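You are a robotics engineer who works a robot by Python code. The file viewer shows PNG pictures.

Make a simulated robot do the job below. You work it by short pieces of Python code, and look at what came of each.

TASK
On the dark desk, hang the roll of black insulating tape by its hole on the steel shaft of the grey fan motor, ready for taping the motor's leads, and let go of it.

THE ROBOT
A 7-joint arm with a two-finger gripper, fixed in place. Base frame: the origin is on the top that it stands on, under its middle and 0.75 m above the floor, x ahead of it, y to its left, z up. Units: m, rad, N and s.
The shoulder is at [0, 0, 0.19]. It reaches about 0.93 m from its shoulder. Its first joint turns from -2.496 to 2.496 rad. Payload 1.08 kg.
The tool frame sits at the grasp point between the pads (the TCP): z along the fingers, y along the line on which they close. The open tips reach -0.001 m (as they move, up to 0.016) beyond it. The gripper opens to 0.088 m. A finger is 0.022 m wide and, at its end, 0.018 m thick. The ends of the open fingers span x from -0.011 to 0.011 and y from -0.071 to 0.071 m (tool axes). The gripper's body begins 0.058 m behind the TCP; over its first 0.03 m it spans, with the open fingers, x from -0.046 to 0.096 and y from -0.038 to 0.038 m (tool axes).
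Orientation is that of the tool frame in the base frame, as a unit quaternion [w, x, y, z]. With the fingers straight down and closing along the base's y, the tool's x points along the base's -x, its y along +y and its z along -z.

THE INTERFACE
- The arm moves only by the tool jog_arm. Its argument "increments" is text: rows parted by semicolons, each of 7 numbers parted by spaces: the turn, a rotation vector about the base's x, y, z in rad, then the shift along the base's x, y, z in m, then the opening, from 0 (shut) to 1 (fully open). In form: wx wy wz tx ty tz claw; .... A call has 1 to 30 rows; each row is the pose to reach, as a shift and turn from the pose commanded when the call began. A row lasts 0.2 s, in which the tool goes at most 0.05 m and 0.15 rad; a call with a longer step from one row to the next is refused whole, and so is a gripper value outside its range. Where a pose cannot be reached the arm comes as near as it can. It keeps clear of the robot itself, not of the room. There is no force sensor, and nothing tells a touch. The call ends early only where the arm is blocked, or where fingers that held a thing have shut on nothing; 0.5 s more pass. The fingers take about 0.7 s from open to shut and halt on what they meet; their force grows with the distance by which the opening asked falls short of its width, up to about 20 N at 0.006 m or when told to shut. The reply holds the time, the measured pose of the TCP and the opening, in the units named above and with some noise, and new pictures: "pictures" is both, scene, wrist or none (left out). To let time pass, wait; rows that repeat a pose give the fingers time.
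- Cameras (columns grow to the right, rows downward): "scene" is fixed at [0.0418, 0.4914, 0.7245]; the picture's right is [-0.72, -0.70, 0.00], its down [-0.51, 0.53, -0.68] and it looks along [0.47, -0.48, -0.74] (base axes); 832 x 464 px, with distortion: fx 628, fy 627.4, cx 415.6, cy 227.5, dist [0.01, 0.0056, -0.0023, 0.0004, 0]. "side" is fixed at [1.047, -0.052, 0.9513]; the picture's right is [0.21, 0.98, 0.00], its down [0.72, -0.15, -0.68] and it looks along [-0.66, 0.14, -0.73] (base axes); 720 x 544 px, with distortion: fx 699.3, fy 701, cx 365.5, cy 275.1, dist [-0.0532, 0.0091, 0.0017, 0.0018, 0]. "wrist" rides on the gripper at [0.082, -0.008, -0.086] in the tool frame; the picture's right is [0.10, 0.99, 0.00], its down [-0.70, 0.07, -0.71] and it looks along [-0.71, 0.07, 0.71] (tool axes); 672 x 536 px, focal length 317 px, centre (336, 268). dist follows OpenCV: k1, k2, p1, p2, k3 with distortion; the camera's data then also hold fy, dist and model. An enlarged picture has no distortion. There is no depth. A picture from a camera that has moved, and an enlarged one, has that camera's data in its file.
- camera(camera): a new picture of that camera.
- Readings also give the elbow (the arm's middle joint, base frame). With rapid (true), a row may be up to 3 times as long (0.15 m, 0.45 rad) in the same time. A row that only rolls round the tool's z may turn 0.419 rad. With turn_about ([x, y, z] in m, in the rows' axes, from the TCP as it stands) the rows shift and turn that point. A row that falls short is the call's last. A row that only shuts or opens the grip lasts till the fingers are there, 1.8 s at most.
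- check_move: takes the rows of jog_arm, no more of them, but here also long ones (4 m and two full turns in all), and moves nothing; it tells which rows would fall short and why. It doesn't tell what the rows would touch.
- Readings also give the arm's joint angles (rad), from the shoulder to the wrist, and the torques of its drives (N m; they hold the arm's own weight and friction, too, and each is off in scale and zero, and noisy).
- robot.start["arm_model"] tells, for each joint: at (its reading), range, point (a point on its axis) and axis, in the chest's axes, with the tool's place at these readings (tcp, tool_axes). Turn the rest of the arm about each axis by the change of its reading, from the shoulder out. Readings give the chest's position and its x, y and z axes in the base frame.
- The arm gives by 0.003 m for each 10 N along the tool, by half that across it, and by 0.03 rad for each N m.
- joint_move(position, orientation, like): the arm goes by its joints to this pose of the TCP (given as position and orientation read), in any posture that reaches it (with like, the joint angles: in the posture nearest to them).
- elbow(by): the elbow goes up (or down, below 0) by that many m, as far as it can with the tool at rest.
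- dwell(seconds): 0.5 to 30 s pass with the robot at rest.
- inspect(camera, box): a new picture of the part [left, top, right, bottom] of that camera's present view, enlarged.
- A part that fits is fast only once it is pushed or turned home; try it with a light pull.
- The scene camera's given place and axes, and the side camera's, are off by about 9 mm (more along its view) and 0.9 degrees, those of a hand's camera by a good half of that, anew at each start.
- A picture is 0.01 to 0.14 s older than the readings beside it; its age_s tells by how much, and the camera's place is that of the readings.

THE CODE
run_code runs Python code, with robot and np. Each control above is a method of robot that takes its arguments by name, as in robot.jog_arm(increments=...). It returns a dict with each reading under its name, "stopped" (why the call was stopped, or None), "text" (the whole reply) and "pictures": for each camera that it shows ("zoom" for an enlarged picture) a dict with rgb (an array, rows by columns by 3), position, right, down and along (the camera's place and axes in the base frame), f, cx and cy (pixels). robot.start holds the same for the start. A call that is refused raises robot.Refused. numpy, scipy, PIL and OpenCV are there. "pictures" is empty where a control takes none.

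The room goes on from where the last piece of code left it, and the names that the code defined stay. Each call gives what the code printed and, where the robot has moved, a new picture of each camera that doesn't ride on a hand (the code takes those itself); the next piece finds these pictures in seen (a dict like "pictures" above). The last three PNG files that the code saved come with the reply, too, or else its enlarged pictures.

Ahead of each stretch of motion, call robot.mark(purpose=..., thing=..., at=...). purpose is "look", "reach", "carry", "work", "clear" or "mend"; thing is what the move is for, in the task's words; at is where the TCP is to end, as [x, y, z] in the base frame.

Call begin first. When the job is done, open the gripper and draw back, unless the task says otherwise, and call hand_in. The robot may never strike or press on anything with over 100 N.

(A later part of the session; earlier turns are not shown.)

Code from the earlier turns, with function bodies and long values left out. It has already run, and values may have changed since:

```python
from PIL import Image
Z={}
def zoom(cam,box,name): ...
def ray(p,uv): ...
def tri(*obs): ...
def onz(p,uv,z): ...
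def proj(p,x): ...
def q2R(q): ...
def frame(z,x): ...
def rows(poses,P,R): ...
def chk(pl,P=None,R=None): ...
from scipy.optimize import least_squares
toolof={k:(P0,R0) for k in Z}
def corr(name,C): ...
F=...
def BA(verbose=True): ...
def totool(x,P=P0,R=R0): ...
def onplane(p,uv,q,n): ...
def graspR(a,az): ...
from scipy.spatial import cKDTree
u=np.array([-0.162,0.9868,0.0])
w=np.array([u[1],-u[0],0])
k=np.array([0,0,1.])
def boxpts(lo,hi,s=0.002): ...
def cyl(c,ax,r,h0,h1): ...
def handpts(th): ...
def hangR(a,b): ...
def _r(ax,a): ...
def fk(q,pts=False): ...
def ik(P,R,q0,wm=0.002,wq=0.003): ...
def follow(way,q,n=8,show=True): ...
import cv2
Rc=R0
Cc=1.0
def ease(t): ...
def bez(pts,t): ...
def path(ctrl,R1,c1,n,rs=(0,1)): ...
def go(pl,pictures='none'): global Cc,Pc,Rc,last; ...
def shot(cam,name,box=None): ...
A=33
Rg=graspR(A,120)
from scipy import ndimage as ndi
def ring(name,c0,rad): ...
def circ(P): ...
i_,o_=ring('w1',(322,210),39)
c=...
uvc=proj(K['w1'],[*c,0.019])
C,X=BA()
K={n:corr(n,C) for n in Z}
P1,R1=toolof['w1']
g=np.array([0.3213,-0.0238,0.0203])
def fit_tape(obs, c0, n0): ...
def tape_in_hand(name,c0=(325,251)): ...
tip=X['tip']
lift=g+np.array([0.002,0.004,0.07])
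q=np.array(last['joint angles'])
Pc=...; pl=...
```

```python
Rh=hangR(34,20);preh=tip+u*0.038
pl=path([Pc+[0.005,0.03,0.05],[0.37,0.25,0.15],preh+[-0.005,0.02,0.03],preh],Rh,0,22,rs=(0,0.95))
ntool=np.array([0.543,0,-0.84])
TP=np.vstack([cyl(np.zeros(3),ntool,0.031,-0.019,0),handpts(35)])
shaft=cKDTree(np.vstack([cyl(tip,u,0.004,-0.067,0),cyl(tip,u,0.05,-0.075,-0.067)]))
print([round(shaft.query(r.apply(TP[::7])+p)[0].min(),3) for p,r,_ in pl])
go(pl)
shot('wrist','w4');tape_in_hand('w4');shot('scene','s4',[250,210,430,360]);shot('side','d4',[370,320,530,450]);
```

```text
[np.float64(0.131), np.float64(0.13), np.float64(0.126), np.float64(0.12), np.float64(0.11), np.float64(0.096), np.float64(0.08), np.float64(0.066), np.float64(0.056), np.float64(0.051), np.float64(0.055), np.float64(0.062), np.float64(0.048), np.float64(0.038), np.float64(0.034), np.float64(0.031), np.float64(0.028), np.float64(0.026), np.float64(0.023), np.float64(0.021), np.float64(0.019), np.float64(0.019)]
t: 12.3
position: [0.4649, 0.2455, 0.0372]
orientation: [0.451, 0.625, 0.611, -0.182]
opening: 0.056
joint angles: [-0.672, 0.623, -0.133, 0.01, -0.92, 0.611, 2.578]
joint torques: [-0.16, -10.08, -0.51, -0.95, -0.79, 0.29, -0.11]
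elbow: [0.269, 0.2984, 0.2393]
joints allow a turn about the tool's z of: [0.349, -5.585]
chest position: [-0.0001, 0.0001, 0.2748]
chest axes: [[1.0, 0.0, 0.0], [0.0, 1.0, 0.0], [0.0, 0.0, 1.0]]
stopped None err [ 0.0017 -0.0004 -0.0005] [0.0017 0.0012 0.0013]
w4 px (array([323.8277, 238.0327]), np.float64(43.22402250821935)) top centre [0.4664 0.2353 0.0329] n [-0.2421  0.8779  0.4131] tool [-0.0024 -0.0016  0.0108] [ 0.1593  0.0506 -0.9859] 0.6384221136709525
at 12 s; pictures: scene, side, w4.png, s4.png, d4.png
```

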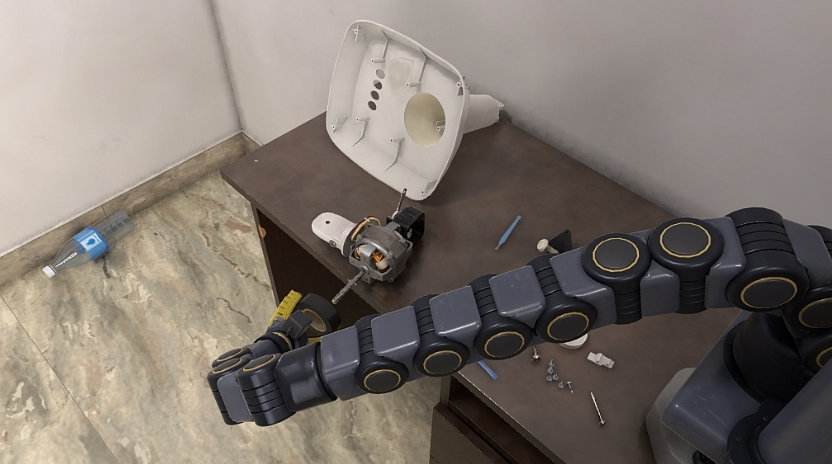

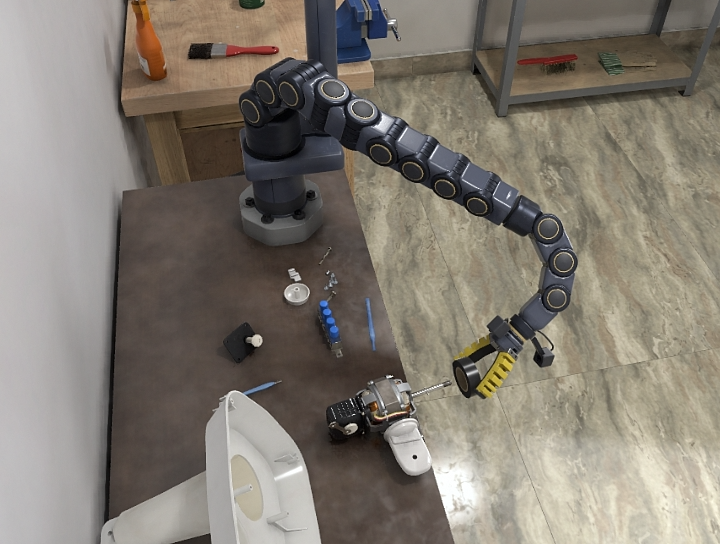

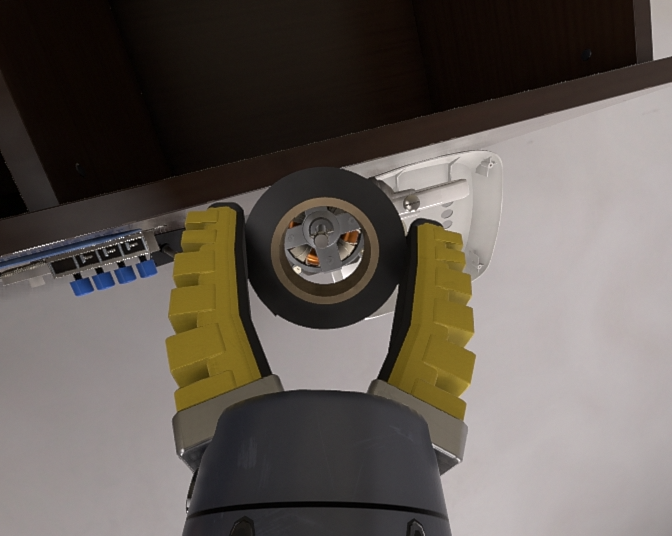

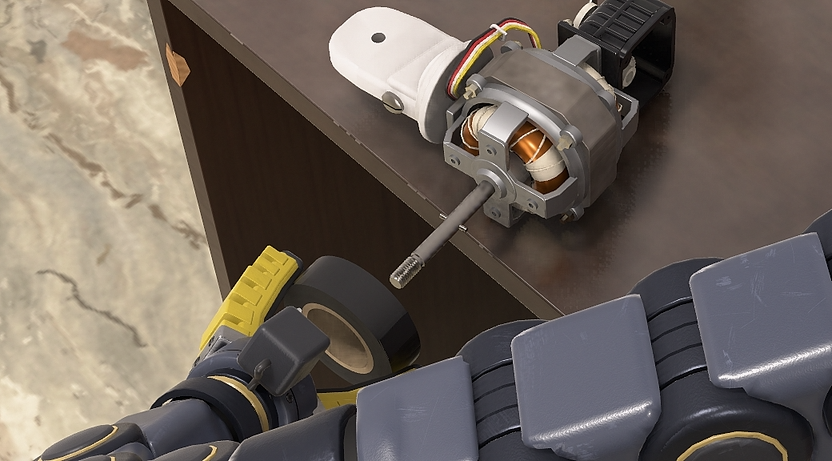

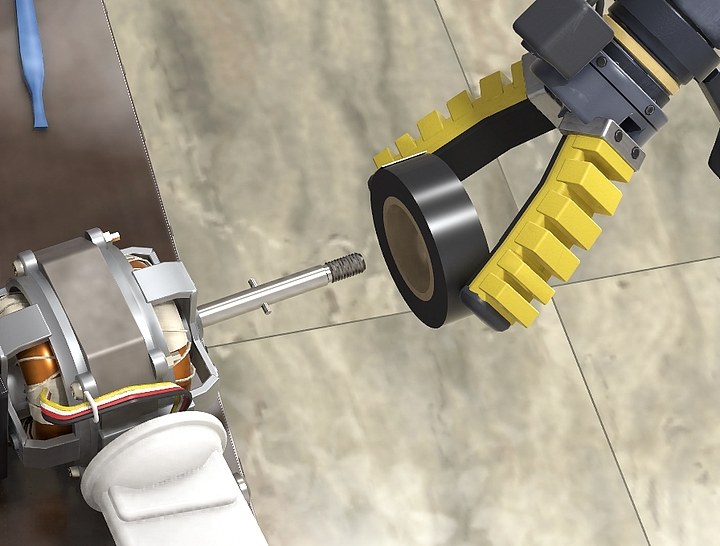

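```python
def toolpose(n=8):
    Ps=[];Rs=[]
    w0=robot.start['pictures']['wrist']
    Mt=np.stack([[0.10,0.99,0],[-0.70,0.07,-0.71],[-0.71,0.07,0.71]],1)
    for i in range(n):
        r=robot.camera(camera='wrist');p=r['pictures']['wrist']
        Ps.append(p['position'])
    return np.mean(Ps,0),np.std(Ps,0),r
m,sd_,r=toolpose();print(m,sd_,r.keys(),r['text'])
shot('wrist','w4z',[255,185,395,315]);Z['w4z']['position']=m;K['w4z']=corr('w4z',C)
def camM(p): return np.stack([p['right'],p['down'],p['along']],1)
c3,n3=tape_in_hand('w3')
cc=camM(K['w3']).T@(c3-K['w3']['position']);nc=camM(K['w3']).T@n3
def held(name): return K[name]['position']+camM(K[name])@cc,camM(K[name])@nc
c4,n4=held('w4z');print(c4,n4,'rel shaft (w,u,k)',[(c4-tip)@a for a in (w,u,k)])
def overlay(name,c,n):
    im=np.ascontiguousarray(Z[name]['rgb'].copy());B=frame(n,k).as_matrix();an=np.linspace(0,2*np.pi,48)
    for d in (0,-0.019):
        for rad in (0.0171,0.031):
            for uv in proj(K[name],c+n*d+rad*(np.cos(an)[:,None]*B[:,0]+np.sin(an)[:,None]*B[:,1])): cv2.circle(im,tuple(int(round(v)) for v in uv),1,(0,255,0) if d==0 else (0,200,255),-1)
    for s in (0,0.0413,0.067): cv2.circle(im,tuple(int(round(v)) for v in proj(K[name],tip-u*s)),2,(255,0,0),-1)
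    Image.fromarray(im).save(name+'o.png')
for n in ('w4z','s4','d4'): overlay(n,c4,n4)
```

```text
[0.4443 0.3604 0.0141] [0. 0. 0.] dict_keys(['stopped', 'text', 'taken', 'pictures']) taken
w3 px (array([324.3626, 250.6716]), np.float64(53.86702119538538)) top centre [ 0.3248 -0.0195  0.0895] n [-0.0058 -0.0033  1.    ] tool [ 0.0003 -0.0009  0.    ] [ 0.5432 -0.0092 -0.8396] 0.030351366788899242
[0.464  0.2463 0.0347] [-0.1781  0.9839  0.0174] rel shaft (w,u,k) [np.float64(0.0009291525526344689), np.float64(0.03820717306487438), np.float64(-0.0029784709037147528)]
at 12 s; pictures: w4zo.png, s4o.png, d4o.png
```

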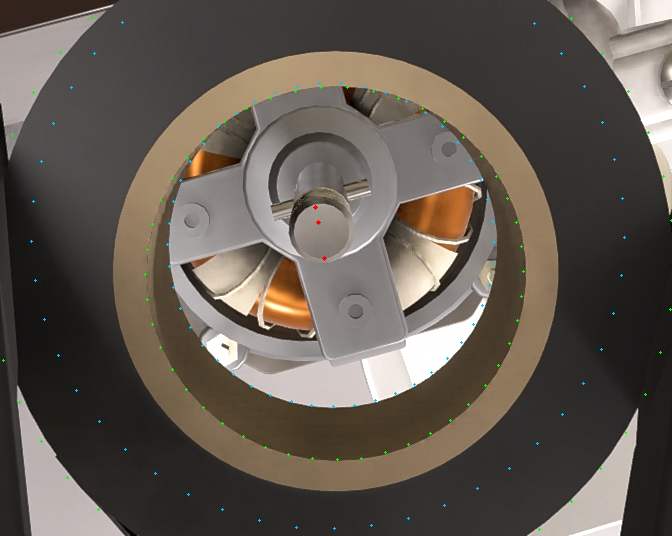

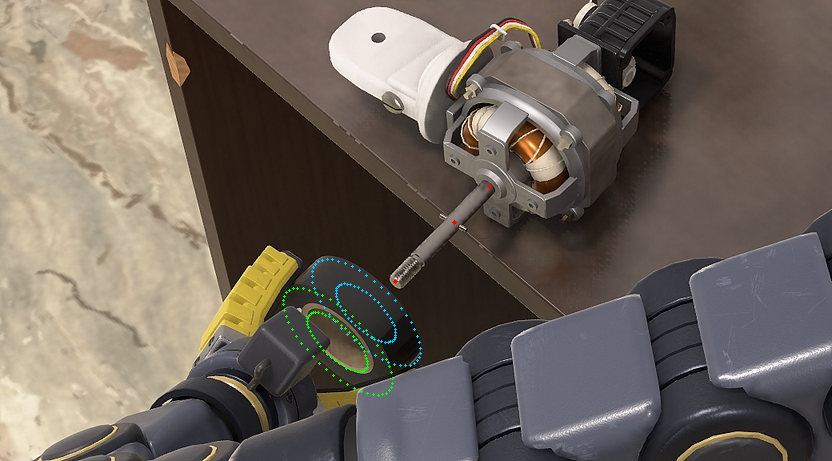

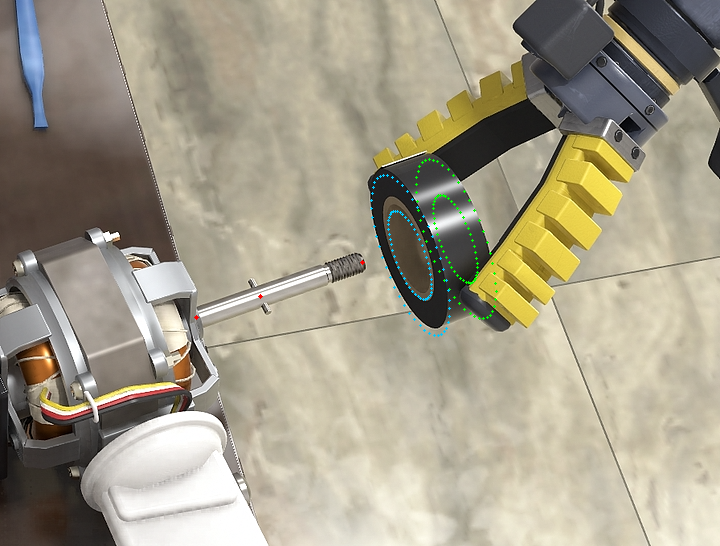

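```python
t4=onplane(K['w4z'],(321,231),tip,u)
rel=np.array([(c4-t4)@a for a in (w,u,k)]);print(rel)
on=Pc-w*rel[0]-k*rel[2]-u*(rel[1]+0.019)
end=on-k*0.0115
robot.mark(purpose='carry',thing='roll of black insulating tape',at=end.tolist())
go(path([on+u*0.02,on,end],Rh,0,10))
shot('wrist','w5z',[255,185,395,315]);shot('scene','s5',[280,230,410,340]);shot('side','d5',[380,335,500,435]);
c5,n5=held('w5z');print([(c5-tip)@a for a in (w,u,k)])
```

```text
[0.0004 0.0382 0.0003]
t: 14.8
position: [0.4733, 0.1895, 0.0252]
orientation: [0.45, 0.625, 0.612, -0.182]
opening: 0.056
joint angles: [-0.731, 0.56, -0.031, 0.133, -0.904, 0.508, 2.728]
joint torques: [-0.57, -11.02, -0.15, -0.44, -0.71, 0.37, -0.05]
elbow: [0.2877, 0.279, 0.2665]
joints allow a turn about the tool's z of: [0.524, -5.76]
chest position: [-0.0001, 0.0001, 0.2748]
chest axes: [[1.0, 0.0, 0.0], [0.0, 1.0, 0.0], [0.0, 0.0, 1.0]]
stopped None err [ 0.0013  0.0001 -0.0008] [0.0033 0.0033 0.0022]
[np.float64(0.0009068826796079892), np.float64(-0.019269630655255686), np.float64(-0.014182655799632776)]
at 15 s; pictures: scene, side, w5z.png, s5.png, d5.png
```

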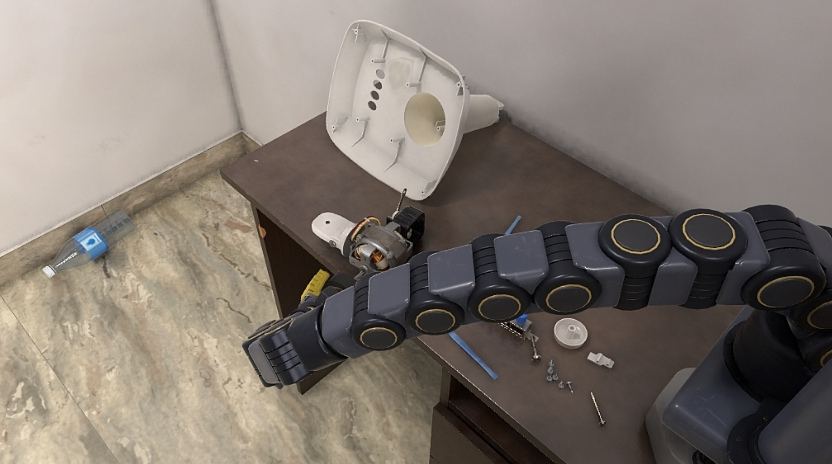

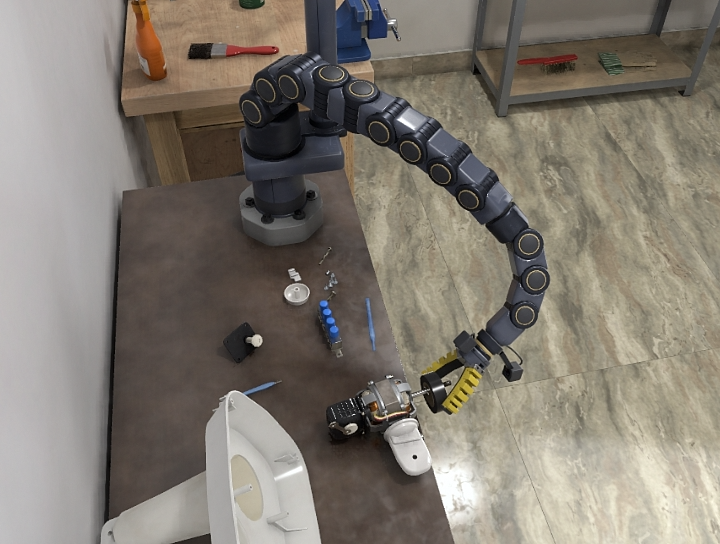

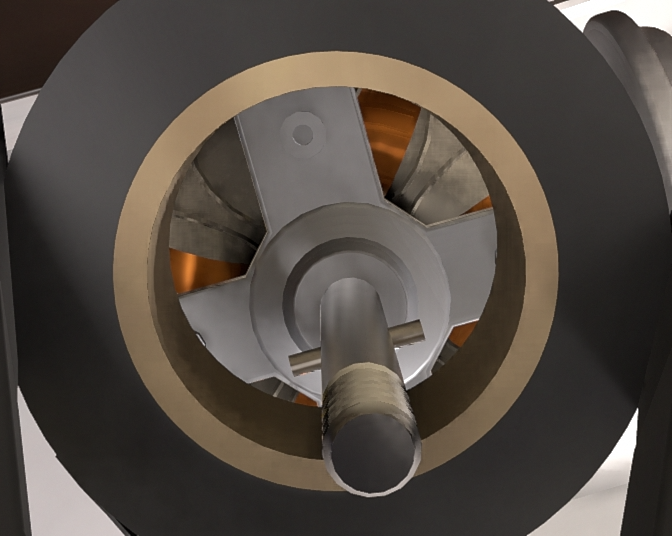

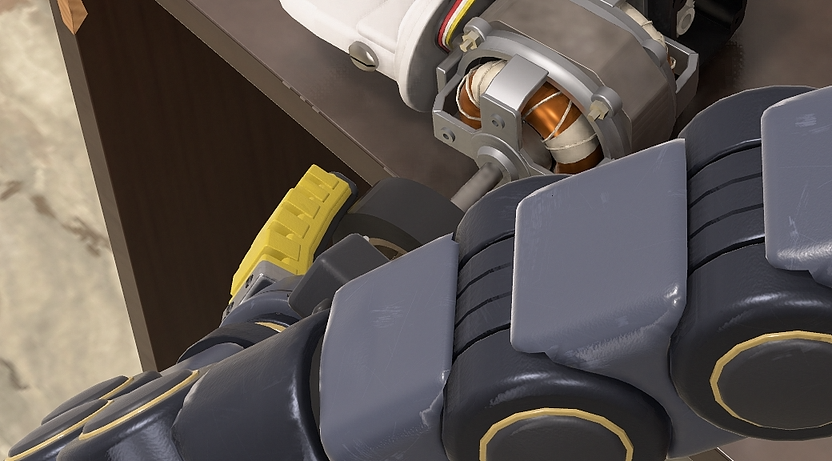

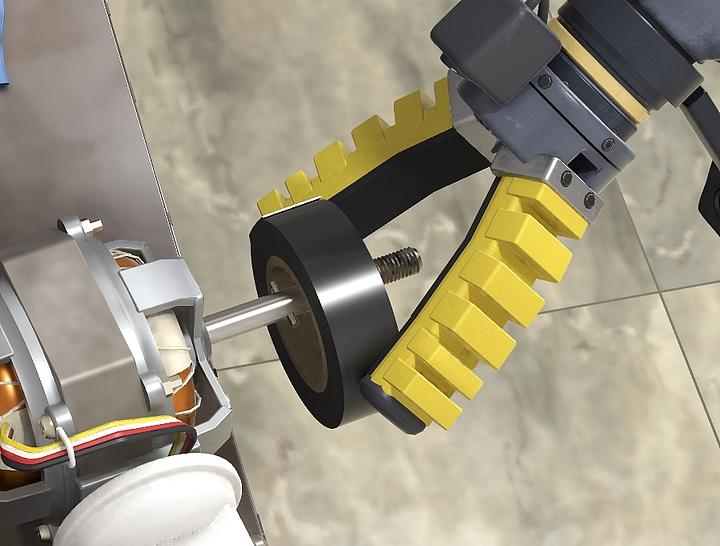

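```python
t5=onplane(K['w5z'],(372,453),tip,u);p5=onplane(K['w5z'],(357,347),tip-u*0.0413,u)
cm=c5-n5*0.0095;s=(tip-cm)@u;ax=t5+(p5-t5)*s/0.0413
rel=np.array([(cm-ax)@a for a in (w,u,k)]);gap=0.0131+rel[2];print(s,rel,'gap',gap)
dn=Pc-k*np.clip(gap,0,0.002)
away=dn-Rh.apply(k)*0.09+k*0.02
Pk=Pc;Ck=Cc;Pc=dn;Cc=1.0
ret=path([dn-Rh.apply(k)*0.05,away],Rh,1.0,7);Pc=Pk;Cc=Ck
pl=[(dn,Rh,0.55),(dn,Rh,0.68),(dn,Rh,0.8),(dn,Rh,0.92),(dn,Rh,1.0)]+ret
robot.mark(purpose='clear',thing='roll of black insulating tape',at=away.tolist())
go(pl)
shot('wrist','w6');shot('scene','s6',[280,200,440,340]);shot('side','d6',[360,335,500,445]);
```

```text
0.028766942416400494 [ 0.0003  0.     -0.0113] gap 0.0017948738215807745
t: 17.8
position: [0.443, 0.2615, 0.0912]
orientation: [0.45, 0.625, 0.612, -0.182]
opening: 0.088
joint angles: [-0.777, 0.538, -0.094, 0.091, -0.826, 0.597, 2.646]
joint torques: [-0.7, -10.4, -0.11, -0.63, -0.73, 0.19, -0.07]
elbow: [0.2572, 0.3161, 0.3055]
joints allow a turn about the tool's z of: [0.349, -5.585]
chest position: [-0.0001, 0.0001, 0.2748]
chest axes: [[1.0, 0.0, 0.0], [0.0, 1.0, 0.0], [0.0, 0.0, 1.0]]
stopped None err [ 0.0001  0.0012 -0.0003] [0.0033 0.0033 0.0022]
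at 18 s; pictures: scene, side, w6.png, s6.png, d6.png
```

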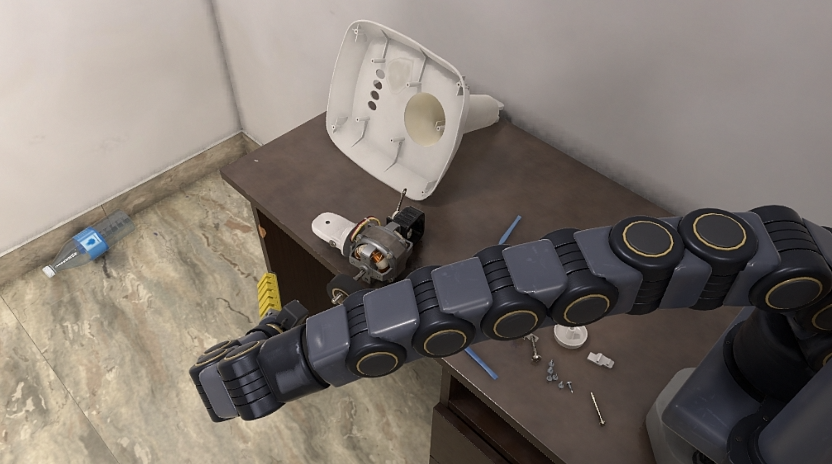

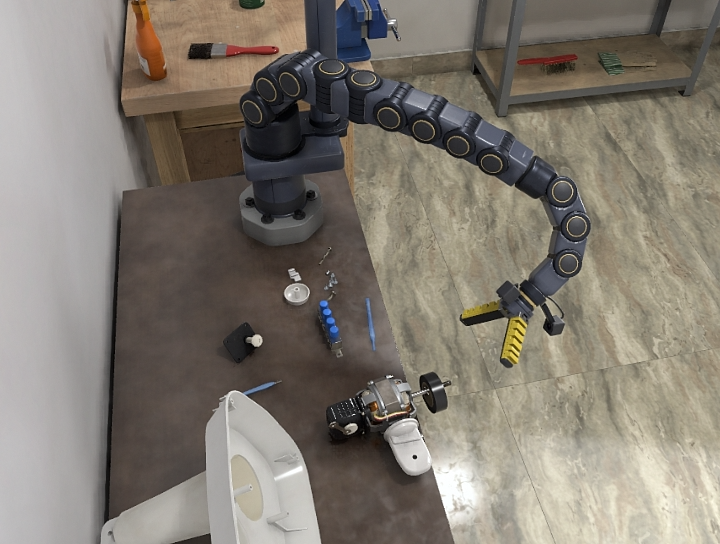

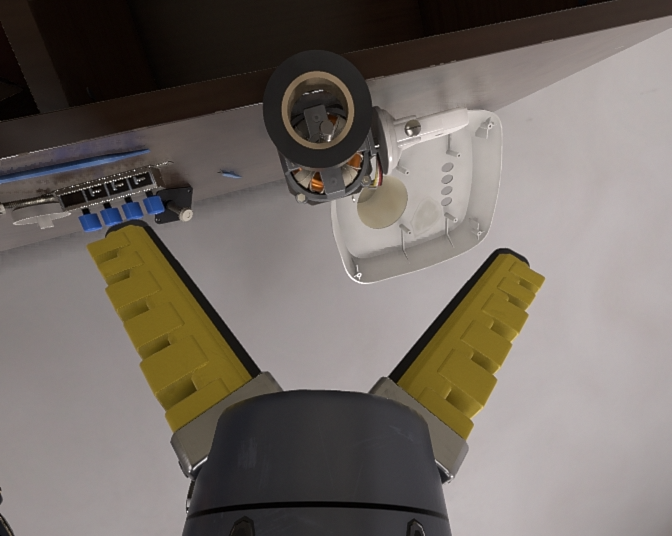

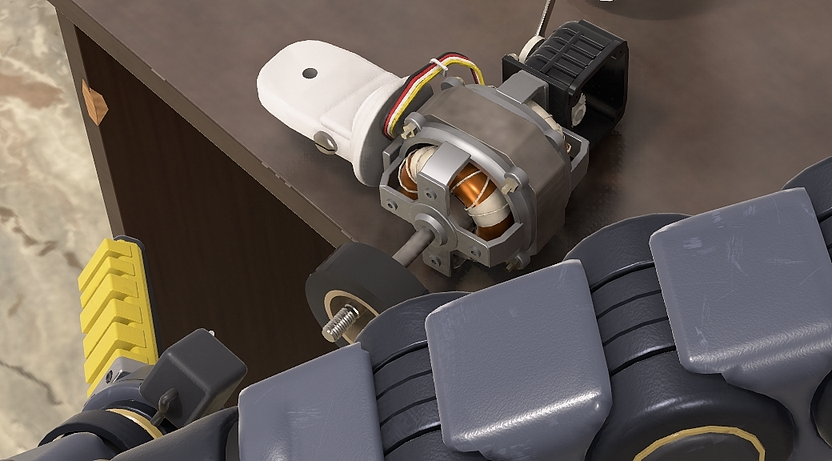

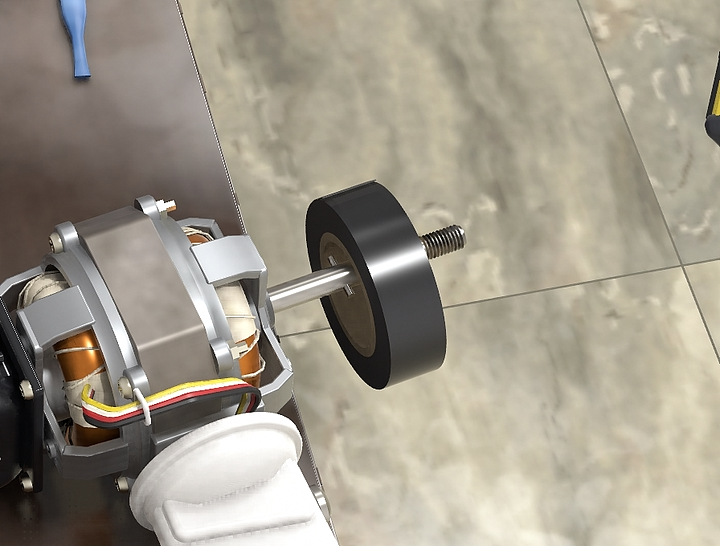

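```python
import time
time.sleep(2)
shot('side','d7',[360,335,500,445])
def dark(n):
    m=ndi.gaussian_filter(Z[n]['rgb'].astype(float).mean(2),1)[165:400,300:470]<85
    return np.round(ndi.center_of_mass(m),1),m.sum()
print(dark('d6'),dark('d7'),'start tip would show at',proj(K['d7'],tip))
```

```text
(array([119.1,  76.7]), np.int64(17907)) (array([119.1,  76.8]), np.int64(17907)) start tip would show at [462.3465 236.2247]
at 18 s; pictures: d7.png
```

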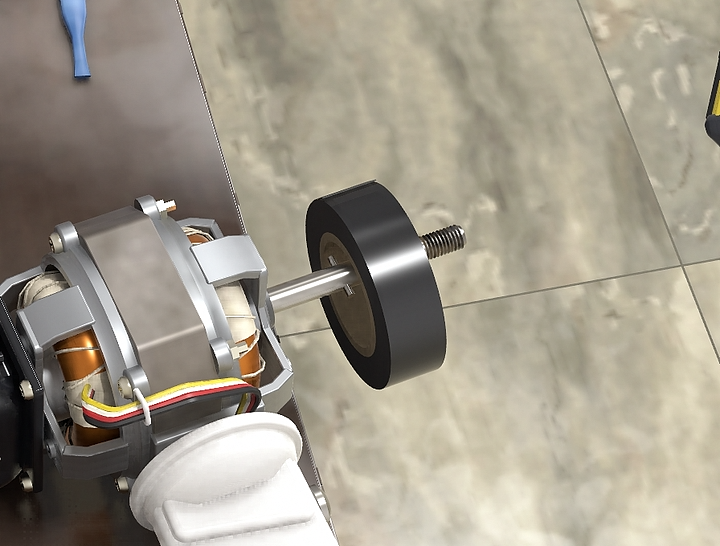

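Request:
hand_in()

```text
Handed in.
```

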